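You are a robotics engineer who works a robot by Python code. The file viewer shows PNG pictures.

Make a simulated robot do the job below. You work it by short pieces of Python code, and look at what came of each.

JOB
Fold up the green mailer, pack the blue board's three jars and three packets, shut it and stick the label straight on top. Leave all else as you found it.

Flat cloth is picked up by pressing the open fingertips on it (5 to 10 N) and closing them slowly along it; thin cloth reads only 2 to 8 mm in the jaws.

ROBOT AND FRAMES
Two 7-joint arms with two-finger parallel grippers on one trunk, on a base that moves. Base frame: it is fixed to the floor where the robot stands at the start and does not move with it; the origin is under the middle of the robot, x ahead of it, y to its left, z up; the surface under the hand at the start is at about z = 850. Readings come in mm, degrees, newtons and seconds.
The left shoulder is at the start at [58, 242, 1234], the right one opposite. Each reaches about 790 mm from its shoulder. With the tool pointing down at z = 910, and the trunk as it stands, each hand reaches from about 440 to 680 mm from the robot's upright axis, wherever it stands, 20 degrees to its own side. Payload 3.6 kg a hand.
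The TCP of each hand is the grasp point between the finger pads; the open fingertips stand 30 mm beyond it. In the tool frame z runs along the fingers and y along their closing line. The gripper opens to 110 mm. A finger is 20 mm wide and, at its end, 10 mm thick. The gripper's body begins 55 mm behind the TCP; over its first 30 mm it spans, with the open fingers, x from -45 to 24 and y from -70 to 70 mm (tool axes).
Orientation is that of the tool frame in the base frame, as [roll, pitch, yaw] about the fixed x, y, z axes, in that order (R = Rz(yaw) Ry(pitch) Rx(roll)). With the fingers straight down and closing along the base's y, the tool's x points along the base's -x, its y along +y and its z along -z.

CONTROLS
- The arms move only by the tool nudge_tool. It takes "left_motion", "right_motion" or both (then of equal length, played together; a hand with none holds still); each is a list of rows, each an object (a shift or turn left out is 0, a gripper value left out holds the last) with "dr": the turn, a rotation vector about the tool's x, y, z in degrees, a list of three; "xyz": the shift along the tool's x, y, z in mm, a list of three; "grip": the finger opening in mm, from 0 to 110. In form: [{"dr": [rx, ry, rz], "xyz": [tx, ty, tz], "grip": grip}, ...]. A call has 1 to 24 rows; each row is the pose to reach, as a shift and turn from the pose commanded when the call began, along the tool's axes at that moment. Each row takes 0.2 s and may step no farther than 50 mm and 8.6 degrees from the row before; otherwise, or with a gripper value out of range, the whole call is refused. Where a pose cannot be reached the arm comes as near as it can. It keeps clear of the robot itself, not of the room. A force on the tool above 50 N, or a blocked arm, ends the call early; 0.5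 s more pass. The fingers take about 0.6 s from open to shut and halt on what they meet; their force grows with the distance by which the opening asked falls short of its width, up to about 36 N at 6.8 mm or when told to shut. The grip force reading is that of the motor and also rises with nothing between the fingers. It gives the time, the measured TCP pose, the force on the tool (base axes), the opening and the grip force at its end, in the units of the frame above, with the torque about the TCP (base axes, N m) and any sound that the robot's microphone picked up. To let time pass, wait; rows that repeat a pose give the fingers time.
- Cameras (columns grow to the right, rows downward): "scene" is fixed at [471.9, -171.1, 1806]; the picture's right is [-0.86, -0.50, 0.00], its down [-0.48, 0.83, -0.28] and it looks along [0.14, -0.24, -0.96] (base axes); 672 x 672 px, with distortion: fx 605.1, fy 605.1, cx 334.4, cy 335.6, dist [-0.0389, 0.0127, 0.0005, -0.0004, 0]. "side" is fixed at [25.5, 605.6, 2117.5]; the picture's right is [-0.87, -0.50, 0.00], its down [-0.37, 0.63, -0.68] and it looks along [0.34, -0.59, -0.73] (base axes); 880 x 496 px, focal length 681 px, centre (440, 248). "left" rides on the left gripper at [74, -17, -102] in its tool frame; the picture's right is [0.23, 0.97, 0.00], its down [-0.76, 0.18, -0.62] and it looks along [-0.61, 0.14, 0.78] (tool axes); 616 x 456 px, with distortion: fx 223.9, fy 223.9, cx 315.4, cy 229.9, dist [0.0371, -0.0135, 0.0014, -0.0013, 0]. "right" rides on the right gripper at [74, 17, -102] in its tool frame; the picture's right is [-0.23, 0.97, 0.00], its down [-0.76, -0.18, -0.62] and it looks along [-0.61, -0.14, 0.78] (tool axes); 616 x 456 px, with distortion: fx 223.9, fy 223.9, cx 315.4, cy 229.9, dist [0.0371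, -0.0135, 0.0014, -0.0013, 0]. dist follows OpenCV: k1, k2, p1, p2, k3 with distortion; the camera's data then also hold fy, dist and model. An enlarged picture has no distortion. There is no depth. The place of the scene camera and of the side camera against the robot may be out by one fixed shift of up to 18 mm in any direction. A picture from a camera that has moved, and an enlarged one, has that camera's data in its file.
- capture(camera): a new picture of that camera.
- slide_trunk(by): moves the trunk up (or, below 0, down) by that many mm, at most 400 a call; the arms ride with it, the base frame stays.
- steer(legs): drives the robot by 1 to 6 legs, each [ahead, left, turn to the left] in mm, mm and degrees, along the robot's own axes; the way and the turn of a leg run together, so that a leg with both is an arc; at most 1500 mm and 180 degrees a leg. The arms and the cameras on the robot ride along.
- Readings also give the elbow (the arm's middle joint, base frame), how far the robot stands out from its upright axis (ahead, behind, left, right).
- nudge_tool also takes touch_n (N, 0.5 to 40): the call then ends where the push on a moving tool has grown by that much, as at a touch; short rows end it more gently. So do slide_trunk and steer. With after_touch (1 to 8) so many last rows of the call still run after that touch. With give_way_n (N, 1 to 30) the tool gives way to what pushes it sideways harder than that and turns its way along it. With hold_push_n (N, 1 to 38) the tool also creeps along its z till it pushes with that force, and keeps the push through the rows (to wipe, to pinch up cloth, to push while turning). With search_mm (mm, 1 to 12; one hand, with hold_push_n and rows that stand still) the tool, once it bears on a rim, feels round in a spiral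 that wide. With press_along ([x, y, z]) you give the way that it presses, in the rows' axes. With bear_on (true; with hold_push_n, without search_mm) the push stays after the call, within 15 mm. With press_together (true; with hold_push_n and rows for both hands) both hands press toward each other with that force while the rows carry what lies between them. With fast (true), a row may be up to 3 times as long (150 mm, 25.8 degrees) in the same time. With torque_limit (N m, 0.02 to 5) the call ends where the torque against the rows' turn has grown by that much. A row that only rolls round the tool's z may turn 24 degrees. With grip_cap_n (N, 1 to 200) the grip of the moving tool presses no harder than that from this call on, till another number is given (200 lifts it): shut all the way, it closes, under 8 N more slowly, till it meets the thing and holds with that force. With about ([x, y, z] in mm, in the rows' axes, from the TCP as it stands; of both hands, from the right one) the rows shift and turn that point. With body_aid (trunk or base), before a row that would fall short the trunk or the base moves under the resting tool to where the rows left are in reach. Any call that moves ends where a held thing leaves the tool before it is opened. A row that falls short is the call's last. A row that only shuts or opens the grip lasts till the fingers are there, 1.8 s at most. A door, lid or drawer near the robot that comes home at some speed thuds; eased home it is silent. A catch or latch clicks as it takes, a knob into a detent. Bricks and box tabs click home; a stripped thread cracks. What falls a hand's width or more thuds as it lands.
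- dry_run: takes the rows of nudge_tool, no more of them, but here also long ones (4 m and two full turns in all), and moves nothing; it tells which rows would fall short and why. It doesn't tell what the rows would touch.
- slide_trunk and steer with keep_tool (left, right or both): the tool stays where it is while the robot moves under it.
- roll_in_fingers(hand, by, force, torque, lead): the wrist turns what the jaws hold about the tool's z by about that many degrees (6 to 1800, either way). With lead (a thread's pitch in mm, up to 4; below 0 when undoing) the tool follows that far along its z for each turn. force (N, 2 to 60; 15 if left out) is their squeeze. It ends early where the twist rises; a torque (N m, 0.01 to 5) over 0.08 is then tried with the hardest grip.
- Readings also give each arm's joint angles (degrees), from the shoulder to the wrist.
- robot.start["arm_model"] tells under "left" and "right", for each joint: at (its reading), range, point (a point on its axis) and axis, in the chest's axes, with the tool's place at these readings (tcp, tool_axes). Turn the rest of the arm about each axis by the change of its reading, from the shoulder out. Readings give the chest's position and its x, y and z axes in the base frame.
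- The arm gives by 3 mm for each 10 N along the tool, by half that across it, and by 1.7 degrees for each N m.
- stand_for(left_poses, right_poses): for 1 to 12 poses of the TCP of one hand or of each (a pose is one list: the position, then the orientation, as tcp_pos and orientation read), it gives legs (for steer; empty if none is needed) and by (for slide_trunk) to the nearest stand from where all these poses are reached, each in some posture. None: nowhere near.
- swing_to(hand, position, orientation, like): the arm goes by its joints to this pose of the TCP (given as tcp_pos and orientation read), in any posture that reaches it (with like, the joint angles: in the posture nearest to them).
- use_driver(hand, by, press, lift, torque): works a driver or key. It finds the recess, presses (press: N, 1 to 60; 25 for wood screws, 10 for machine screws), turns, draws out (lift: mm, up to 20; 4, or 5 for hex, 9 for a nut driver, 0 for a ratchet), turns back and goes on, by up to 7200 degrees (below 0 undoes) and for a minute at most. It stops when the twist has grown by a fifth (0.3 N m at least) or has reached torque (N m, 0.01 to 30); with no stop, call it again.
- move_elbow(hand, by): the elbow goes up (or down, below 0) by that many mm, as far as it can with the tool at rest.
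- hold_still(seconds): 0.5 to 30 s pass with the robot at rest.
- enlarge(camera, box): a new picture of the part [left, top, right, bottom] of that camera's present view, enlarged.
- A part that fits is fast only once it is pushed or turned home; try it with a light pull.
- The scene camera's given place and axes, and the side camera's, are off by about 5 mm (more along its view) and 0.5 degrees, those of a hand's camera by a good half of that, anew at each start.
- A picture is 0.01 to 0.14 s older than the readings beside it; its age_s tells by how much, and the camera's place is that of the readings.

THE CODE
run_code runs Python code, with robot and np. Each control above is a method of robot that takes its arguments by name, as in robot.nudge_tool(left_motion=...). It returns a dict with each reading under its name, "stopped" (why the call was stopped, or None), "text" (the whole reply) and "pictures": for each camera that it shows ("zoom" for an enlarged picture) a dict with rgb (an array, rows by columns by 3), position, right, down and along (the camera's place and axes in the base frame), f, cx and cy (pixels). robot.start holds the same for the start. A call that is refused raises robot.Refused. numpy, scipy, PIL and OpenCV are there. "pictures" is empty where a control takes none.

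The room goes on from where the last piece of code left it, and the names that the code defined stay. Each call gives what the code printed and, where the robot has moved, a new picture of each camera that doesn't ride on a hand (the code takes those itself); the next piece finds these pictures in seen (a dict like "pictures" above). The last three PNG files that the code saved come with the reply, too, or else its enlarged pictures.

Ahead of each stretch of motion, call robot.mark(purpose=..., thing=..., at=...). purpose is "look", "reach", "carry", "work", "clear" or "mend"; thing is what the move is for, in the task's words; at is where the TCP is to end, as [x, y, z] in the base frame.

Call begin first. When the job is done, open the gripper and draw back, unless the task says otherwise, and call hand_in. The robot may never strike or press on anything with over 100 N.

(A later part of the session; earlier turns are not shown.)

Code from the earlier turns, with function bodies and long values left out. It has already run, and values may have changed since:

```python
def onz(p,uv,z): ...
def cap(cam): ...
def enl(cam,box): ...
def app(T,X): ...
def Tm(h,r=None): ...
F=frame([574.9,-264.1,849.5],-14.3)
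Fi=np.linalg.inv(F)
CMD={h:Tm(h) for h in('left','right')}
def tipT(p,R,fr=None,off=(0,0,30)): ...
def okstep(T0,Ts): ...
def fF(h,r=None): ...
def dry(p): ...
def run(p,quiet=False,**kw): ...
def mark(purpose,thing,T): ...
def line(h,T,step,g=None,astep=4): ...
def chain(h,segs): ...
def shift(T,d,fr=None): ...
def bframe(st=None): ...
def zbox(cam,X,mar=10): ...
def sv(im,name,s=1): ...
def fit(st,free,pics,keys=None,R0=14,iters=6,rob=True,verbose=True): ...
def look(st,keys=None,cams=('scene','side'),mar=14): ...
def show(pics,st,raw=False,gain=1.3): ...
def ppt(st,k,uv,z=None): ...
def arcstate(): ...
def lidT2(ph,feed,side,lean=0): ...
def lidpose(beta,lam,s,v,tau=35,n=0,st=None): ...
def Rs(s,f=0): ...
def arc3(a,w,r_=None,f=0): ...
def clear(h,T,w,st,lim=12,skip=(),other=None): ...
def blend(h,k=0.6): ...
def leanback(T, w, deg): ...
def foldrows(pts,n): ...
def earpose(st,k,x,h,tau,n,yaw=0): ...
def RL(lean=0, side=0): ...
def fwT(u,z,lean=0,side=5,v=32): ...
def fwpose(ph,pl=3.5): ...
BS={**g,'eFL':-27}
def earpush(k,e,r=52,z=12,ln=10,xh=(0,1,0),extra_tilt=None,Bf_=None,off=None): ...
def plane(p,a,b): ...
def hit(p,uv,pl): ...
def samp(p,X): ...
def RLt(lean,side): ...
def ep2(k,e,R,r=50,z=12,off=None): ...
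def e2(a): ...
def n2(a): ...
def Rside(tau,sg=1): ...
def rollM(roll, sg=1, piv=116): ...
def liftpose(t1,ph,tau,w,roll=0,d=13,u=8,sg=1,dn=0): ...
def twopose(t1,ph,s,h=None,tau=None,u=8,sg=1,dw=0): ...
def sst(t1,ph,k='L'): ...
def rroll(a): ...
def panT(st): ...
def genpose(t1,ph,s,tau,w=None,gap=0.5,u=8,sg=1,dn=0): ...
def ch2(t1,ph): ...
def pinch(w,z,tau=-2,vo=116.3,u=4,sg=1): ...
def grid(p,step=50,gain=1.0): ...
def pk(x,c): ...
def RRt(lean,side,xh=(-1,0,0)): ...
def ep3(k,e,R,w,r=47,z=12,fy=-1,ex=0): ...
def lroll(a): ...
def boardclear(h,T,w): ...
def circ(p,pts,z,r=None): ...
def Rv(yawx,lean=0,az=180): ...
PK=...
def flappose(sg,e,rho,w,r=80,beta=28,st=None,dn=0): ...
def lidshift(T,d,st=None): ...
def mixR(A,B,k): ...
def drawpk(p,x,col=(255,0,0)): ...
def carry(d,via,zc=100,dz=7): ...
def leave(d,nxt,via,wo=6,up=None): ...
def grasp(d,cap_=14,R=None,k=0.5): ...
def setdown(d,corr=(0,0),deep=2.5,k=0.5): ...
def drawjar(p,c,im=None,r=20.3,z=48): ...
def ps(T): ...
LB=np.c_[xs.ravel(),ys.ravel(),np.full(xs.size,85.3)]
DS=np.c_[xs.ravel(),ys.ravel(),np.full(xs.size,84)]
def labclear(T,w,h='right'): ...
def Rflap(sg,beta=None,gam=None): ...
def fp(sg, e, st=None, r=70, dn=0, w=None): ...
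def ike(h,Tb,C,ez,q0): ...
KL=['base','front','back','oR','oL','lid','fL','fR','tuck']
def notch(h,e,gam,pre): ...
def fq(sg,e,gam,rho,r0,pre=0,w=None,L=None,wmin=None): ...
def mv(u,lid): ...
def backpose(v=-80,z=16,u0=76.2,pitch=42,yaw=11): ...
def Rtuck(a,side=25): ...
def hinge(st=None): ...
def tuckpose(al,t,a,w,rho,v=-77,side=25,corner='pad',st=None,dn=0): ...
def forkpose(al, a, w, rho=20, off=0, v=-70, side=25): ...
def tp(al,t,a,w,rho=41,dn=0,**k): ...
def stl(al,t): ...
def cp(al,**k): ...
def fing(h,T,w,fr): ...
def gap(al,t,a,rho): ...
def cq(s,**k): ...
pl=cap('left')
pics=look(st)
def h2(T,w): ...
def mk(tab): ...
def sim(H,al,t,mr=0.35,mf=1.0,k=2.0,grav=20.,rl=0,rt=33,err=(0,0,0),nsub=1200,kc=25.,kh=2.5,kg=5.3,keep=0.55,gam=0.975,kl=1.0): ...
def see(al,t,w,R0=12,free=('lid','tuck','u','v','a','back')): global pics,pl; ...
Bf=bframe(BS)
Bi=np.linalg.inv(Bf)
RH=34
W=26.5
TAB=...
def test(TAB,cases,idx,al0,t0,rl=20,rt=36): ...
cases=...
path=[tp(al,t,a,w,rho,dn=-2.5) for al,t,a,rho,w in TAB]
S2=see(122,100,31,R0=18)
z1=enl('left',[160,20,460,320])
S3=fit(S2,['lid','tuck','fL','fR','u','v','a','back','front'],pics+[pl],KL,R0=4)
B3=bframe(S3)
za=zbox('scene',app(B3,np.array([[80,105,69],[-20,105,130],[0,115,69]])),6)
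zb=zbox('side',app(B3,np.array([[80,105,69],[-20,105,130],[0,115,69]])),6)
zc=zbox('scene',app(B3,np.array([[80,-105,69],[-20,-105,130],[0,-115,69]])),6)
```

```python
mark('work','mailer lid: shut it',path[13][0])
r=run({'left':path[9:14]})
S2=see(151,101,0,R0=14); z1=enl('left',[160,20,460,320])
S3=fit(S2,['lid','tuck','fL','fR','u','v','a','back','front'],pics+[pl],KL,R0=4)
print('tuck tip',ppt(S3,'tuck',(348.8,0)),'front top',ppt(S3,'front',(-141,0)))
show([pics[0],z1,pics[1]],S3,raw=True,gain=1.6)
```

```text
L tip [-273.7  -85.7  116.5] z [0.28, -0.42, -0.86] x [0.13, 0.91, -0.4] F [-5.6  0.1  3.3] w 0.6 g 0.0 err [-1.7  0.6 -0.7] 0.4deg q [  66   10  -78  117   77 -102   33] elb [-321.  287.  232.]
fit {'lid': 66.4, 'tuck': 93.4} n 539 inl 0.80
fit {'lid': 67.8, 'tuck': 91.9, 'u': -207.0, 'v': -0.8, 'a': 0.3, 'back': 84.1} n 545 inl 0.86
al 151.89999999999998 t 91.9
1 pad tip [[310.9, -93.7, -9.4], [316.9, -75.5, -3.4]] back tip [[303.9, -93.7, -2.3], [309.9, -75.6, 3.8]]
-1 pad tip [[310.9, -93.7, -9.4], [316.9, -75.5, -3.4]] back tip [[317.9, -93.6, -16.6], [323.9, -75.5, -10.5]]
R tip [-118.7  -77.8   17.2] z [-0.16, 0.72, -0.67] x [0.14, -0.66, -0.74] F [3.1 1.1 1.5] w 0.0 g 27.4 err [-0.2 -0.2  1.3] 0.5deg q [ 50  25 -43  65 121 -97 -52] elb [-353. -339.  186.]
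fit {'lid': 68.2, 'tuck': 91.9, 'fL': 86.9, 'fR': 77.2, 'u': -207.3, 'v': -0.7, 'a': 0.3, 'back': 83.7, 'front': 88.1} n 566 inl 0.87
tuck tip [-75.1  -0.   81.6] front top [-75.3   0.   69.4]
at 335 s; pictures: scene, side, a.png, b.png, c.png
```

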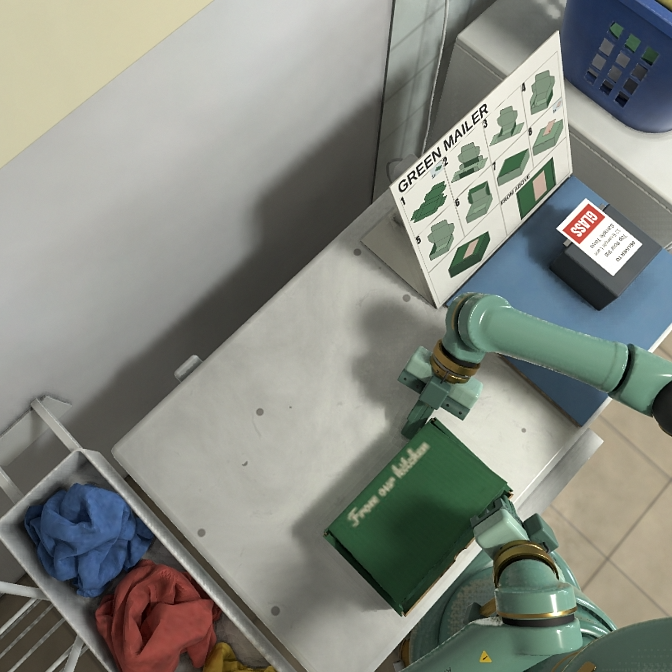

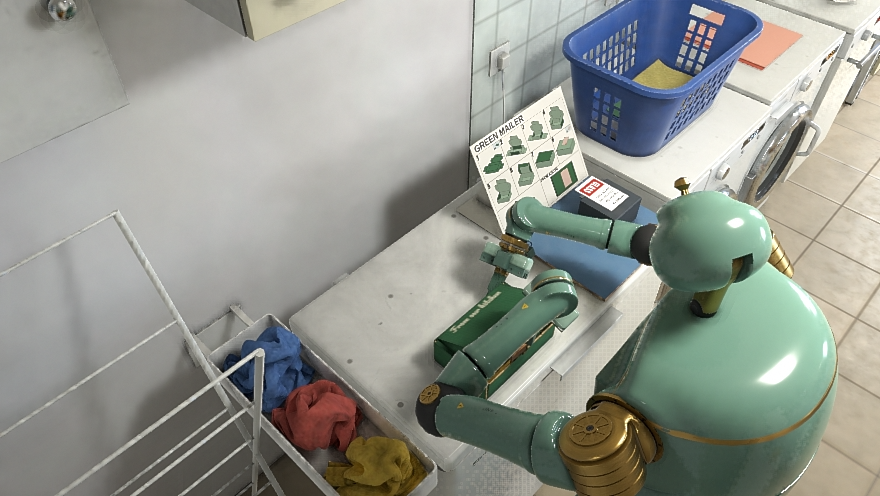

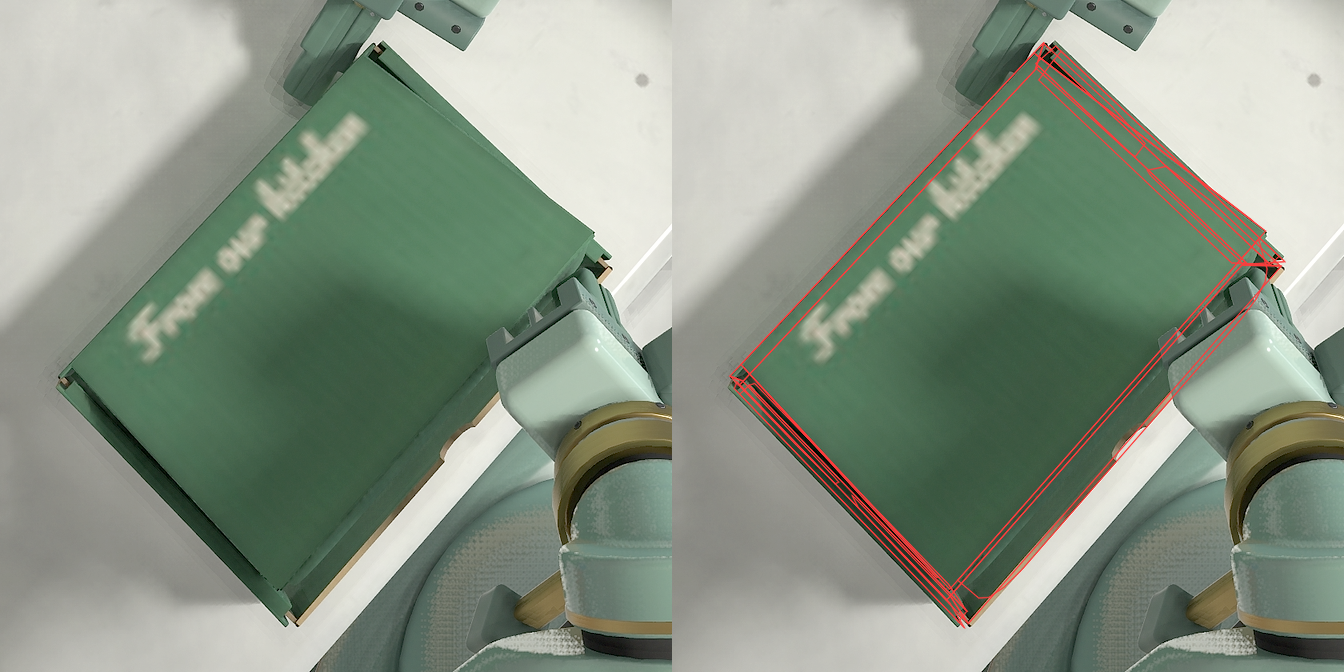

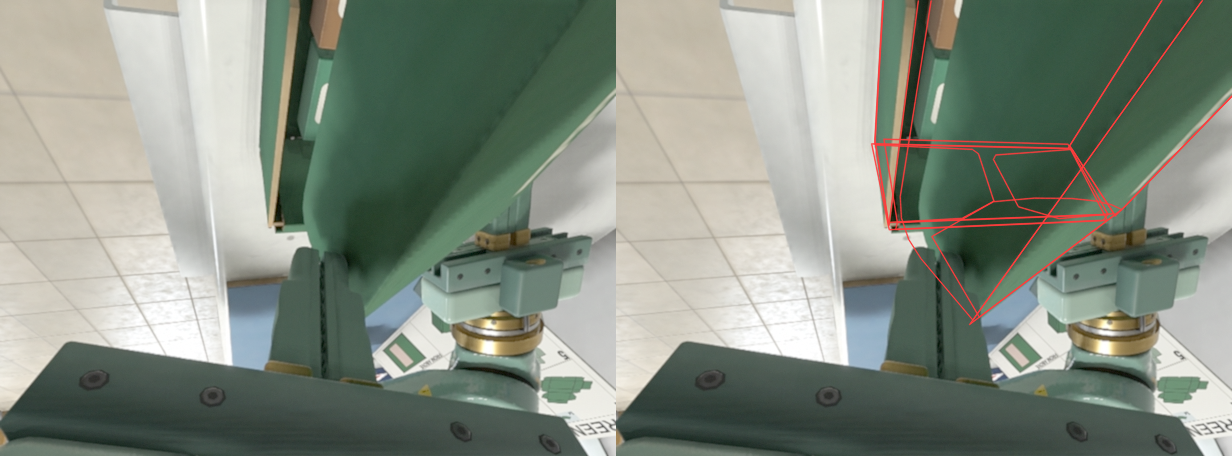

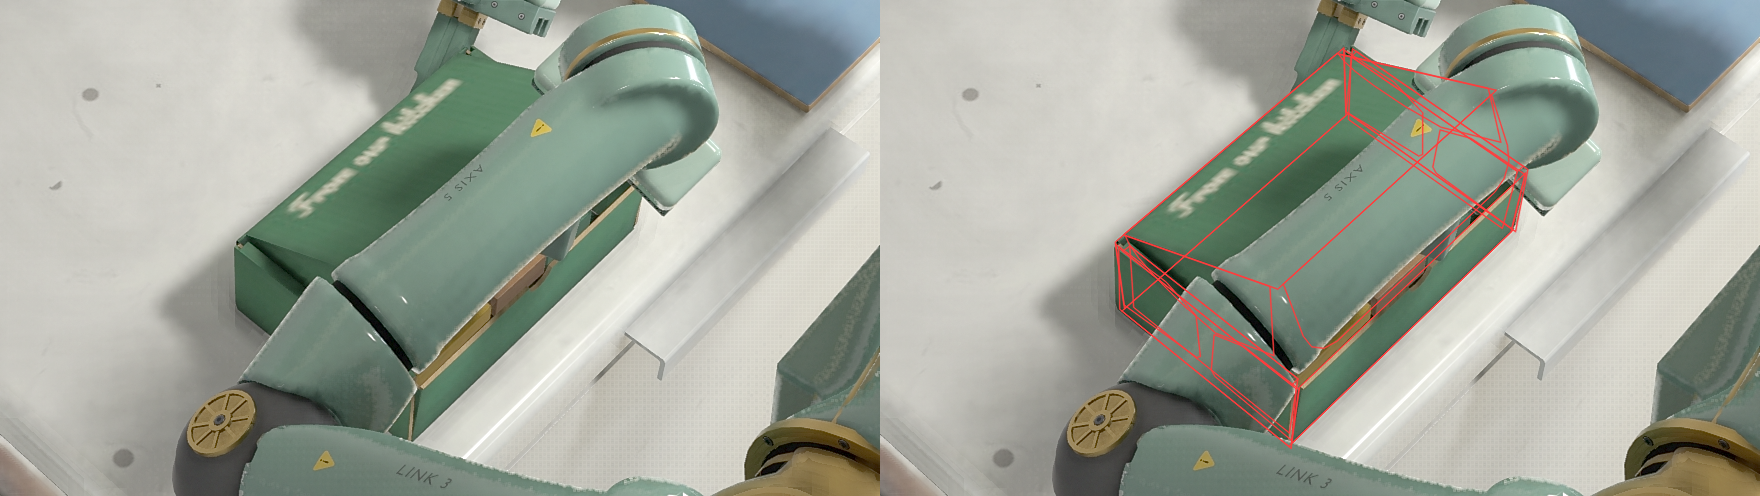

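```python
S4=dict(S3); S4.update(tuck=102,fR=88,fL=88,front=87.3)
S4=fit(S4,['lid','tuck','u','v','a','back','front'],pics+[pl],KL,R0=3.5)
print('al',S4['lid']+S4['back'],'tuck tip',ppt(S4,'tuck',(348.8,0)),'front top',ppt(S4,'front',(-141,0))); fing('left',Tm('left'),0,panT(S4)['tuck'])
z2=enl('left',[250,0,400,200])
show([z1,z2],S4,raw=True,gain=2.0)
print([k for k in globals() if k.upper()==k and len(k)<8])
```

```text
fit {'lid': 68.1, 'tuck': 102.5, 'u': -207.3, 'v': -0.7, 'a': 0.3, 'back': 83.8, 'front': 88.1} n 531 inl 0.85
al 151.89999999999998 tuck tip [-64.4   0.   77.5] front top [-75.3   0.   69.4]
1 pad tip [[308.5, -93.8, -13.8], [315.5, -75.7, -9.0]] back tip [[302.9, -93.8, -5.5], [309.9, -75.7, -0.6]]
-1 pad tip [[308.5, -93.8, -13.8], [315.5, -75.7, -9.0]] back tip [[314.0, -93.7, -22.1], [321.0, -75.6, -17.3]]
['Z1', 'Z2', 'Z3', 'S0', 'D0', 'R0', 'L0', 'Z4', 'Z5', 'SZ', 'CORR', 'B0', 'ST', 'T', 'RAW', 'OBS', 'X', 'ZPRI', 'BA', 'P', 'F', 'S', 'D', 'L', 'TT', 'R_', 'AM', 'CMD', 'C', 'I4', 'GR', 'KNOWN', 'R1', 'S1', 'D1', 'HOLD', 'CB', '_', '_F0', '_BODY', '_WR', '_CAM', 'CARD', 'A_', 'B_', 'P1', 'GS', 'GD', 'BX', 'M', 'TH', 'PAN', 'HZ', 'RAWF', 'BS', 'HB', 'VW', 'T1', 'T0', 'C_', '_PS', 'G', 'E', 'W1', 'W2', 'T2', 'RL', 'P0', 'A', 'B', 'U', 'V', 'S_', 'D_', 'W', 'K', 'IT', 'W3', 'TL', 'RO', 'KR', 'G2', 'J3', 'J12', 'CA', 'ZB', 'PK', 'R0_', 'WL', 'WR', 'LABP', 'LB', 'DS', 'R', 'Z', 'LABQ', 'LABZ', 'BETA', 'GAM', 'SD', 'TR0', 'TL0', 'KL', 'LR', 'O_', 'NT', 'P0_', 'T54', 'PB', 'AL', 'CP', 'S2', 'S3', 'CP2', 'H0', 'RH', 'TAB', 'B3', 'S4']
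at 335 s; pictures: a.png, b.png
```

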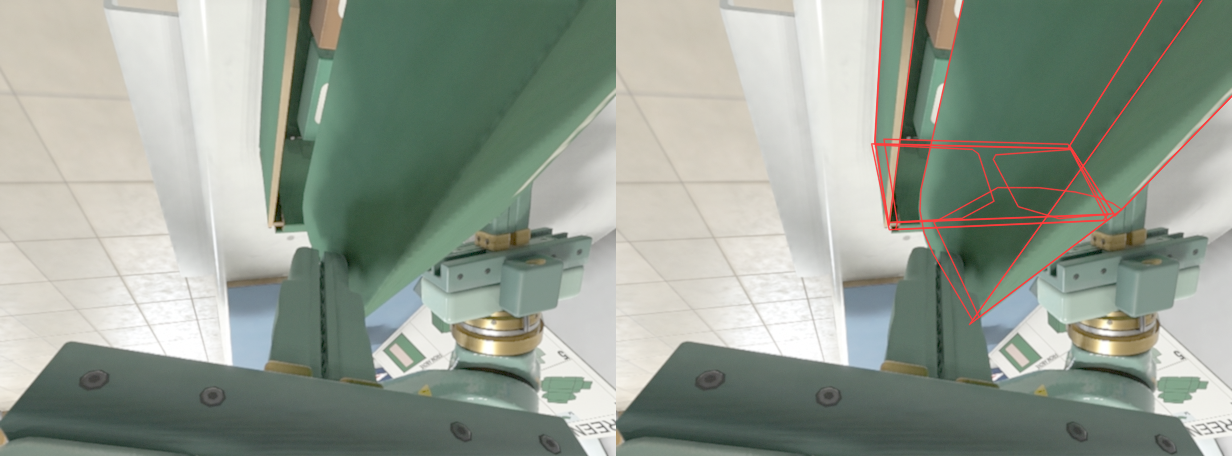

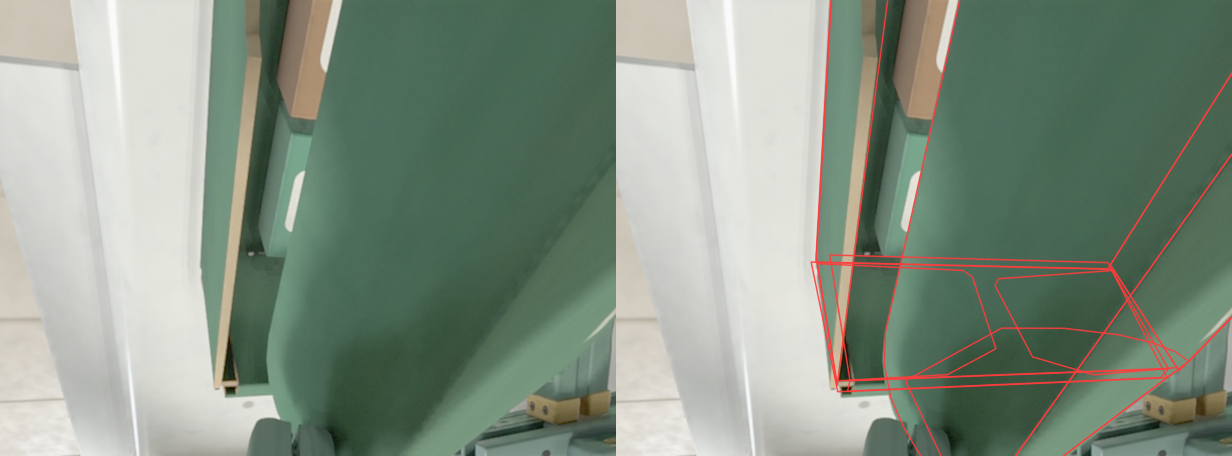

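```python
BS.update({k:S4[k] for k in ['u','v','a','back','front']}); BS.update(fL=88,fR=88); Bf=bframe(BS); Bi=np.linalg.inv(Bf)
def onb(p,uv,z): return app(Bi,onz(p,uv,Bf[2,3]+z))
for nm,uv in(('brown bottom',(278,85)),('tea bottom',(259,225))): print(nm,onb(z2,uv,2.6).round(1))
for z in(25,30,35,40,45): print(z,onb(z2,(308,118),z).round(1),onb(z2,(272,255),z).round(1))
print(PK)
T0,_=tp(151.9,102.5,108.5,0,33.5); print('model',app(Bi@T0,[0,0,30]),'cmd',app(Bi@CMD['left'],[0,0,30]),'meas',app(Bi@Tm('left'),[0,0,30]))
for al,t,a in[(155,100.5,106),(158,98.5,104),(161,96.5,102),(164,94.5,101),(165.5,93.5,100)]:
    T,w=tp(al,t,a,0,33.5); s=stl(al,t); print(al,t,ppt(s,'tuck',(348.8,0)),app(Bi@T,[0,0,30]),clear('left',T,0,s,lim=10))
```

```text
brown bottom [-51.2 -47.9   2.6]
tea bottom [-50.  -96.3   2.6]
25 [-47.1 -45.1  25. ] [-49.9 -92.4  25. ]
30 [-48.9 -42.6  30. ] [-51.6 -88.4  30. ]
35 [-50.7 -40.1  35. ] [-53.4 -84.5  35. ]
40 [-52.6 -37.5  40. ] [-55.1 -80.6  40. ]
45 [-54.4 -35.   45. ] [-56.9 -76.7  45. ]
{'qui': {'name': 'QUINCE packet', 'p': array([-258.2, -335. ]), 'yx': -120.6, 'w': 41.4, 'z': 14.5, 'to': (-32, 52), 'yto': -90, 'Tin': array([[  -0.7,   -0.7,   -0. , -197.2],
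       [  -0.7,    0.7,   -0. ,  548.4],
       [   0. ,   -0. ,   -1. ,  892.8],
       [   0. ,    0. ,    0. ,    1. ]]), 'Tp': array([[  -0.2,   -1. ,    0. ,  356.1],
       [  -1. ,    0.2,    0. , -153.2],
       [   0. ,    0. ,   -1. ,  885.7],
       [   0. ,    0. ,    0. ,    1. ]])}, 'wal': {'name': 'WALNUTS packet', 'p': array([-159.5, -355.6]), 'yx': -76.6, 'w': 68, 'z': 15, 'to': (-19, -20.5), 'yto': -90, 'Tin': array([[  -0. ,   -1. ,    0. , -563.5],
       [  -1. ,    0. ,   -0. ,  340.3],
       [   0. ,   -0. ,   -1. ,  893.6],
       [   0. ,    0. ,    0. ,    1. ]]), 'Tp': array([[  -0.2,   -1. ,    0. ,  352.1],
       [  -1. ,    0.2,    0. , -229.7],
       [   0. ,    0. ,   -1. ,  886.2],
       [   0. ,    0. ,    0. ,    1. ]])}, 'tea': {'name': 'MINT TEA packet', 'p': array([ -61.2, -351.1]), 'yx': -39.3, 'w': 60, 'z': 14.5, 'to': (-21, -73), 'yto': -90, 'Tin': array([[   0.6,   -0.8,    0. , -730.3],
       [  -0.8,   -0.6,    0. ,   -9.8],
       [  -0. ,   -0. ,   -1. ,  892. ],
       [   0. ,    0. ,    0. ,    1. ]]), 'Tp': array([[  -0.2,   -1. ,    0. ,  339.3],
       [  -1. ,    0.2,    0. , -277.6],
       [   0. ,    0. ,   -1. ,  885.7],
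       [   0. ,    0. ,    0. ,    1. ]])}, 'j1': {'name': 'jar', 'p': (-248.3, -470.8), 'yx': 180, 'w': 44, 'z': 22, 'to': (45.5, 60), 'yto': 180, 'lean': 7, 'pre': 42, 'op': 16, 'fr': 8, 'Tin': array([[ -1. ,   0.2,  -0.1, 480. ],
       [  0.2,   1. ,  -0. , 589. ],
       [  0.1,  -0. ,  -1. , 846. ],
       [  0. ,   0. ,   0. ,   1. ]]), 'Tp': array([[  -1. ,    0.2,    0.1,  429.9],
       [   0.2,    1. ,   -0. , -161.7],
       [  -0.1,    0. ,   -1. ,  893. ],
       [   0. ,    0. ,    0. ,    1. ]])}, 'j2': {'name': 'jar', 'p': (-247, -565), 'yx': 180, 'w': 41, 'z': 22, 'to': (47, 0), 'yto': 180, 'lean': 7, 'pre': 42, 'op': 18, 'fr': 8, 'Tin': array([[ -1. ,   0.2,  -0.1, 475.4],
       [  0.2,   1. ,  -0. , 685.5],
       [  0.1,  -0. ,  -1. , 846.9],
       [  0. ,   0. ,   0. ,   1. ]]), 'Tp': array([[  -1. ,    0.2,    0.1,  418.1],
       [   0.2,    1. ,   -0. , -220.5],
       [  -0.1,    0. ,   -1. ,  893. ],
       [   0. ,    0. ,    0. ,    1. ]])}, 'j3': {'name': 'third jar', 'p': array([ -35.3, -531.6]), 'yx': 180, 'w': 40, 'z': 20, 'to': (43.5, -58), 'yto': 180, 'fr': 8, 'Tin': array([[ -1. ,   0.2,  -0.1, 661.9],
       [  0.2,   1. ,  -0. , 647. ],
       [  0.1,  -0. ,  -1. , 842.9],
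       [  0. ,   0. ,   0. ,   1. ]]), 'lean': 5}}
model [-65.9 -86.1 116.2] cmd [-64.9 -85.3 117.2] meas [-66.8 -84.7 116.5]
155 100.5 [-66.8  -0.   70.2] [-69.  -86.1 109.5] ['f+/lid 9', 'f+/tuck 0', 'f-/tuck 9']
158 98.5 [-68.7   0.   63. ] [-71.5 -86.1 102.8] ['f+/lid 8', 'f+/tuck 0', 'f-/tuck 9']
161 96.5 [-70.3  -0.   55.6] [-73.7 -86.1  95.9] ['f+/lid 7', 'f+/tuck 0', 'f-/tuck 9']
164 94.5 [-71.5   0.   48.1] [-75.6 -86.1  88.7] ['f+/lid 6', 'f+/tuck 0', 'f-/tuck 9']
165.5 93.5 [-72.    0.   44.4] [-76.3 -86.1  85.2] ['f+/lid 6', 'f+/tuck 0', 'f-/tuck 9']
at 335 s; pictures: none, as the robot has not moved
```

```python
path=[(shift(tp(al,t,a,0,33.5)[0],[0.8,0.8,0.8],Bf),0) for al,t,a in[(155,101,106),(158,99,104),(161,97,102),(164,95,101),(166,94,100)]]
path+=[(tipT([-82,-85,88],RL(10,24),Bf),0),(tipT([-83,-82,103],RL(9,21),Bf),0),(tipT([-77,-74,120],RL(8,17),Bf),0),(tipT([-64,-61,127],RL(6,13),Bf),0),(tipT([-54,-48,123],RL(5,10),Bf),0)]
for T,w in path[4:]: print(clear('left',T,0,stl(165,90),lim=10))
print(okstep(CMD['left'],[a for a,b in path]))
mark('work','mailer lid: tuck the flap in',path[-1][0])
r=run({'left':path})
st=stl(165,90); pl=cap('left'); pics=look(st)
S2=fit(st,['lid'],pics+[pl],KL,R0=12); S2=fit(S2,['lid','u','v','a','back','front'],pics+[pl],KL,R0=4); print(S2['lid']+S2['back'])
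show([pics[0],pl,pics[1]],S2,raw=True,gain=1.6)
```

```text
['f+/front 10', 'f+/lid 4', 'f+/tuck -1', 'f-/front 10', 'f-/tuck 6']
['f+/tuck 5']
[]
[]
[]
[]
True
L tip [-259.1  -48.9  123.1] z [0.09, -0.17, -0.98] x [-0.01, 0.98, -0.18] F [-0.6 -0.1  0.9] w 0.3 g 28.0 err [2.  0.1 0.1] 0.1deg q [  77    8  -79  106  105 -113   40] elb [-296.  274.  286.]
fit {'lid': 81.7} n 428 inl 0.95
fit {'lid': 81.2, 'u': -206.9, 'v': -0.1, 'a': -0.1, 'back': 84.2, 'front': 88.4} n 432 inl 0.94
165.4
at 338 s; pictures: scene, side, a.png, b.png, c.png
```

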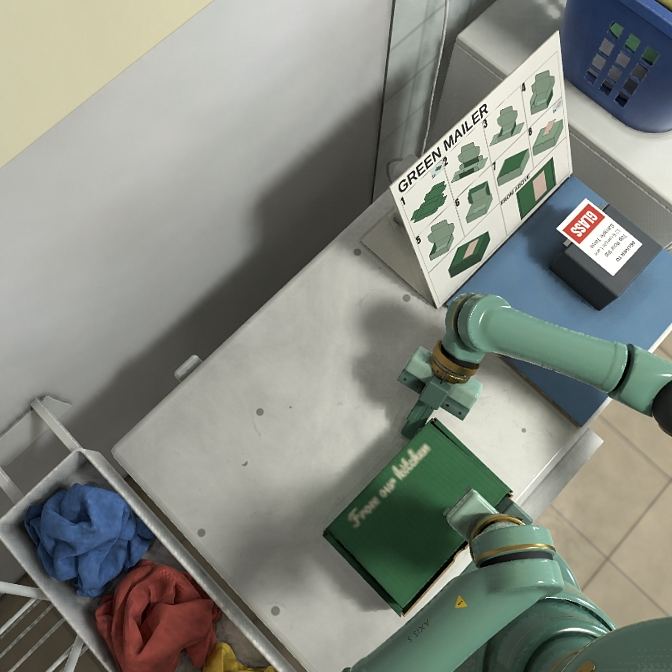

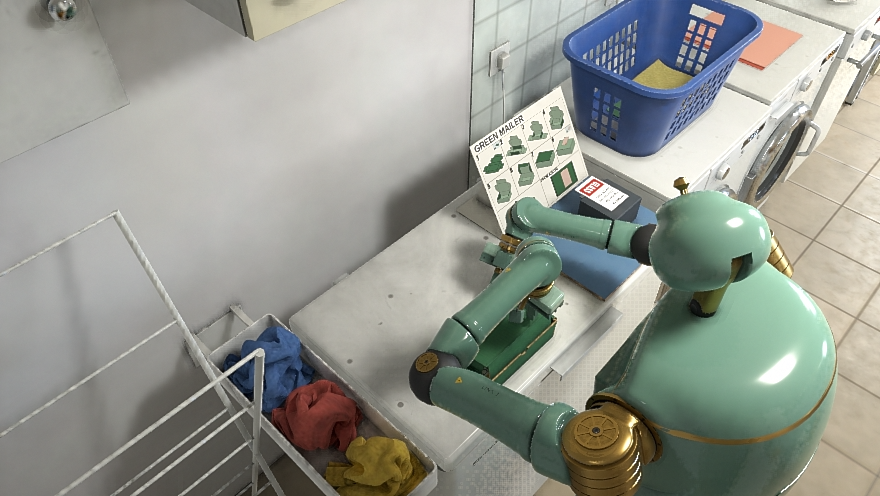

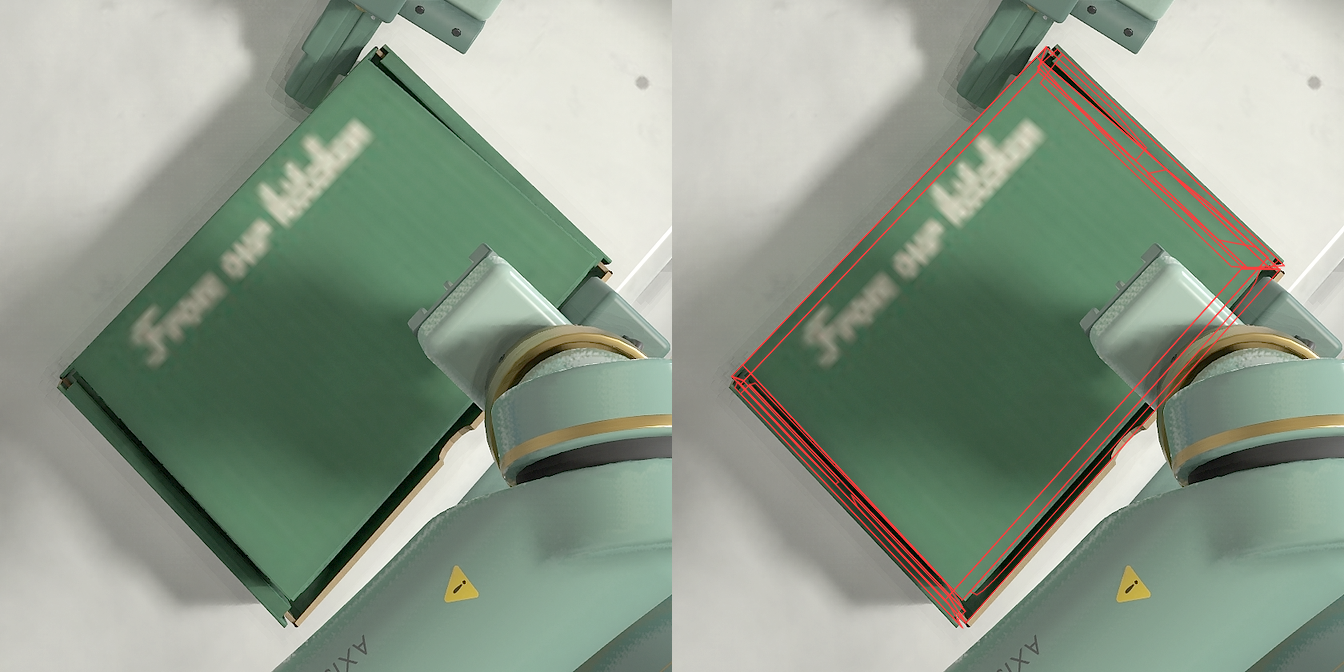

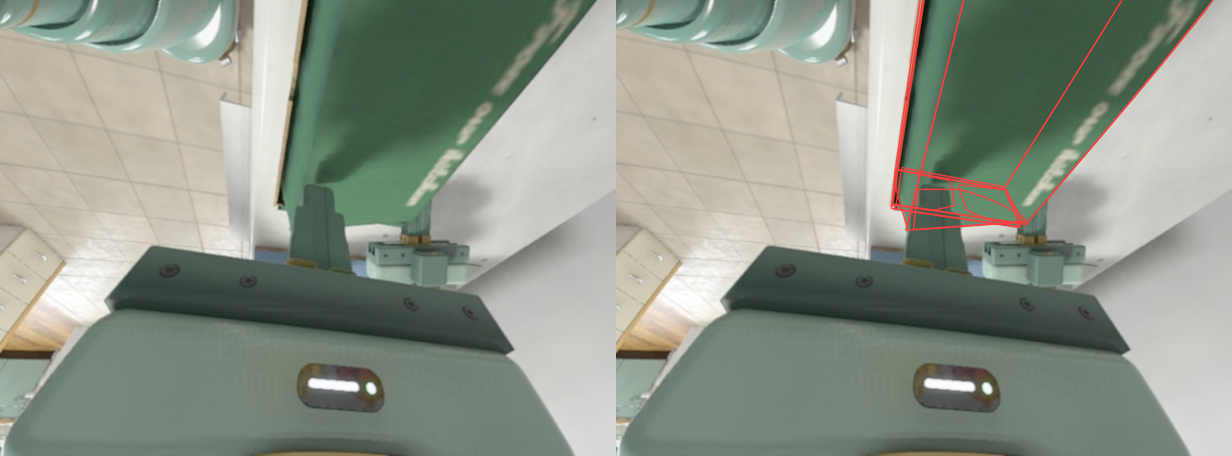

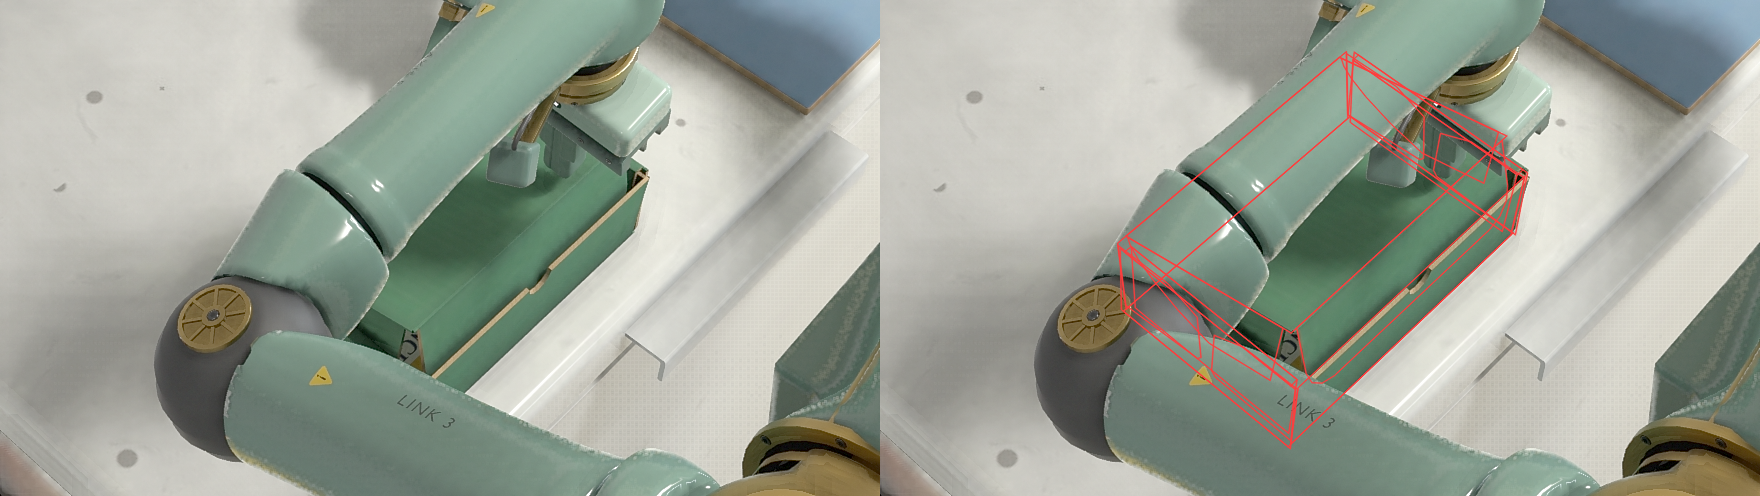

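```python
blend('left',0.5)
Tp=tipT([-54,-45,68.5],RL(5,10),Bf)
mark('work','mailer lid: press it shut',Tp)
p=chain('left',[(tipT([-52,-45,110],RL(5,10),Bf),13),(tipT([-54,-45,84],RL(5,10),Bf),13)])
r=run({'left':p})
if not r.get('stopped') and fF('left')[2]<8:
    r=run({'left':line('left',Tp,4)},touch_n=6)
print(r.get('stopped'),r['text'][-400:])
st=stl(180,86); pl=cap('left'); pics=look(st)
S2=fit(st,['lid'],pics+[pl],KL,R0=6); S2=fit(S2,['lid','u','v','a','back','front'],pics+[pl],KL,R0=3); print(S2['lid']+S2['back'])
show([pics[0],pl,pics[1]],S2,raw=True,gain=1.6)
```

```text
L tip [-260.9  -44.7   83.3] z [0.09, -0.17, -0.98] x [-0.01, 0.98, -0.17] F [0.4 0.7 0.7] w 0.3 g 28.4 err [ 0.   1.2 -0.7] 0.2deg q [  71    8  -80  105   98 -111   37] elb [-308.  277.  252.]
L tip [-260.7  -46.    67.7] z [0.09, -0.17, -0.98] x [-0.01, 0.98, -0.17] F [-1.3 -0.6  3.8] w 0.3 g 28.0 err [ 0.2 -0.  -0.8] 0.2deg q [  69    8  -81  104   96 -110   35] elb [-313.  278.  243.]
None 5.2, -42.8, 65.6, 120.5, -96.9, -51.8]
right_elbow: [144.4, -505.4, 1038.0]
left joints allow a turn about the tool's z of: [200.0, -140.0]
trunk travel left (down, up): [-348.0, 415.0]
robot x, y, heading: [-46.0, -97.4, -12.2]
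stands out: [610.0, 320.0, 315.0, 434.0]
chest position: [-8.1, -108.0, 1232.4]
chest axes: [[0.972, -0.2083, -0.1091], [0.2096, 0.9778, 0.0001], [0.1067, -0.0229, 0.994]]
fit {'lid': 95.1} n 428 inl 0.87
fit {'lid': 95.9, 'u': -207.6, 'v': -0.3, 'a': -0.4, 'back': 83.8, 'front': 88.6} n 432 inl 0.90
179.7
at 340 s; pictures: scene, side, a.png, b.png, c.png
```

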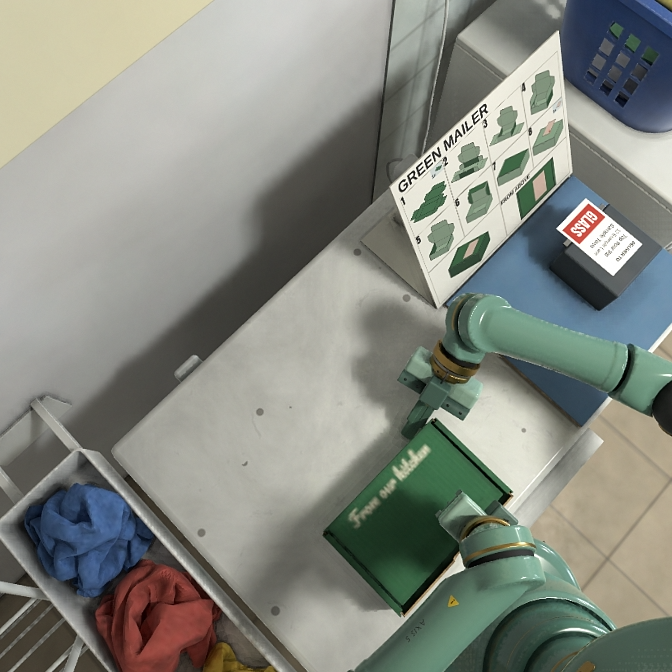

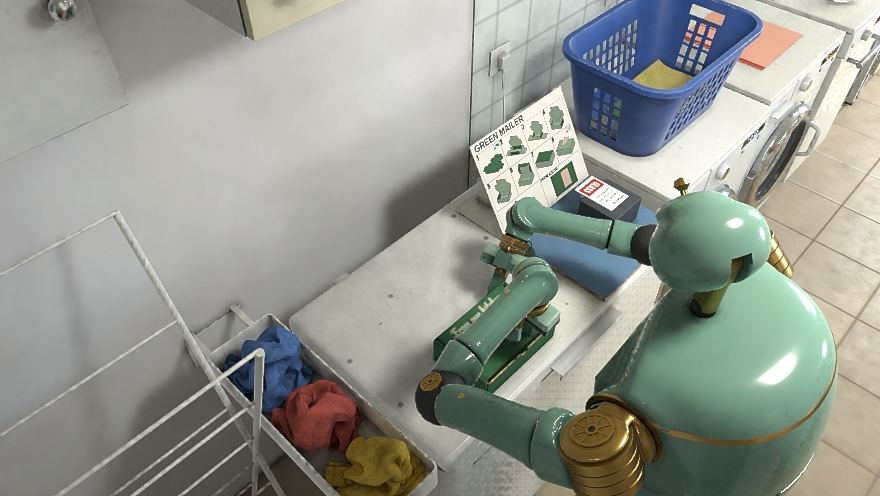

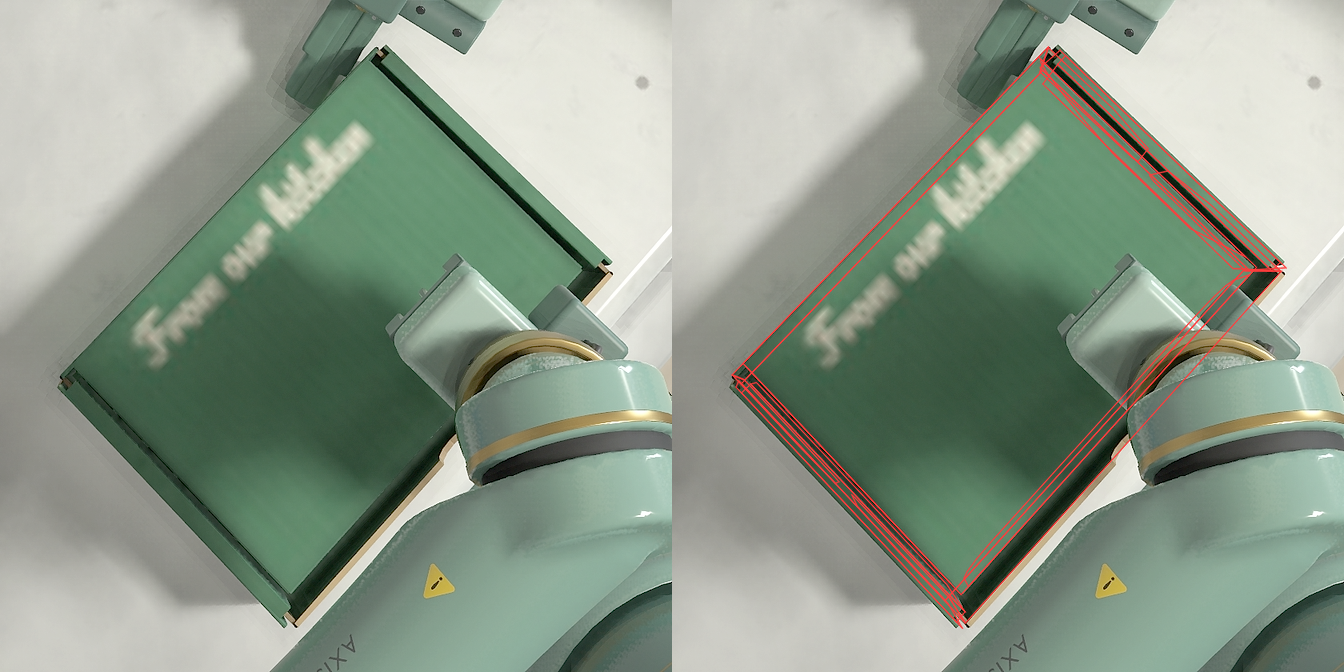

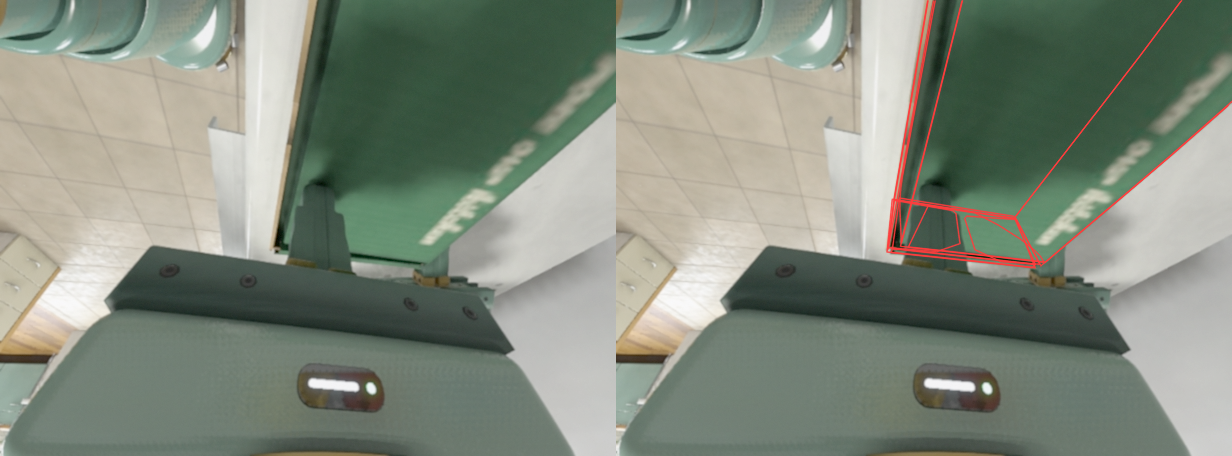

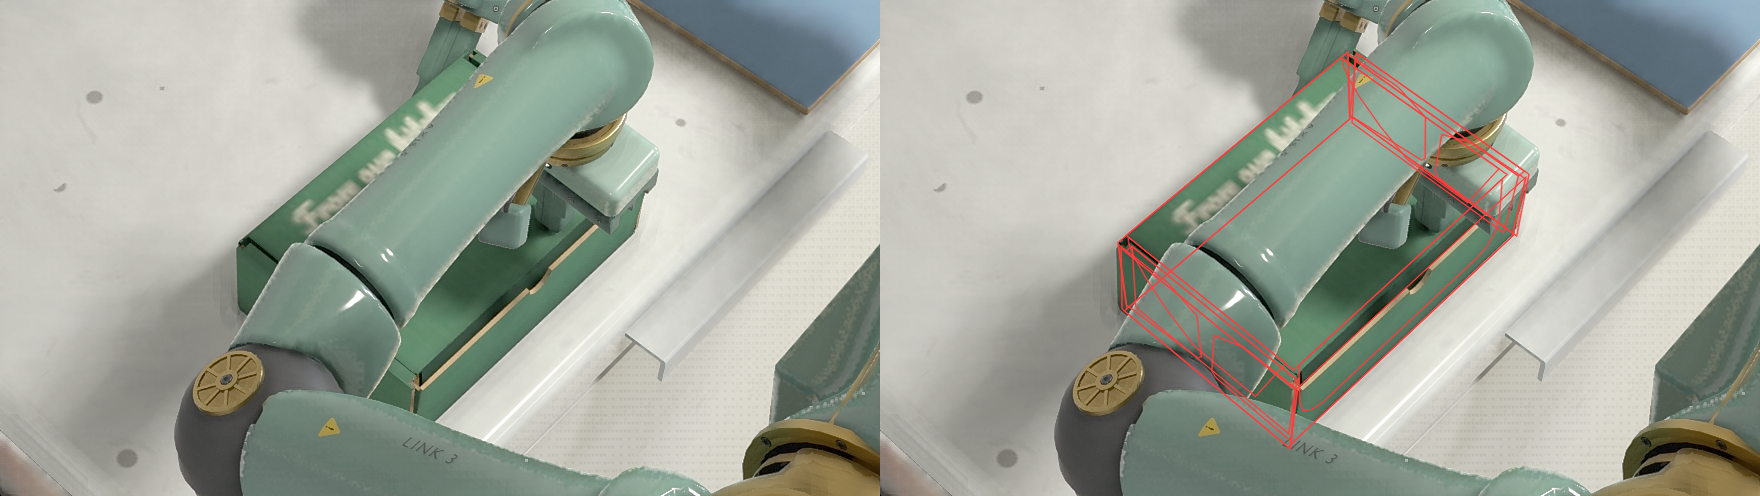

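```python
BS.update({k:S2[k] for k in ['u','v','a','back','front','lid']}); BS['tuck']=84; Bf=bframe(BS); Bi=np.linalg.inv(Bf); AL=180
for n in ['Tlab','Tlab2','Tput']:
    T=globals()[n]; T=T() if callable(T) else T; M=Fi@T; print(n,app(M,[0,0,30]),'x',M[:3,0].round(2),'y',M[:3,1].round(2),'z',M[:3,2].round(2))
print(LB,DS)
X=app(F,np.array([[-50,-440,84],[-215,-570,84],[-50,-570,84],[-215,-440,11]]))
za=zbox('scene',X,6); zb=zbox('side',X,4)
sv(za['rgb'],'a.png',1.4); sv(zb['rgb'],'b.png',1.4)
zc=enl('scene',[380,20,590,310]); sv(zc['rgb'],'c.png',1.6)
```

```text
Tlab [ -77.5 -488.    85.5] x [-1. -0.  0.] y [ 0.  0. -1.] z [ 0. -1.  0.]
Tlab2 [ -77.5 -488.    85.5] x [1. 0. 0.] y [0. 0. 1.] z [ 0. -1.  0.]
Tput [-248.9  -38.9   84. ] x [1. 0. 0.] y [ 0.  0. -1.] z [-0.  1.  0.]
[[-180.  -546.    85.3]
 [-178.5 -546.    85.3]
 [-177.  -546.    85.3]
 ...
 [ -69.  -469.5   85.3]
 [ -67.5 -469.5   85.3]
 [ -66.  -469.5   85.3]] [[-207 -564   84]
 [-205 -564   84]
 [-203 -564   84]
 ...
 [ -95 -448   84]
 [ -93 -448   84]
 [ -91 -448   84]]
at 340 s; pictures: a.png, b.png, c.png
```

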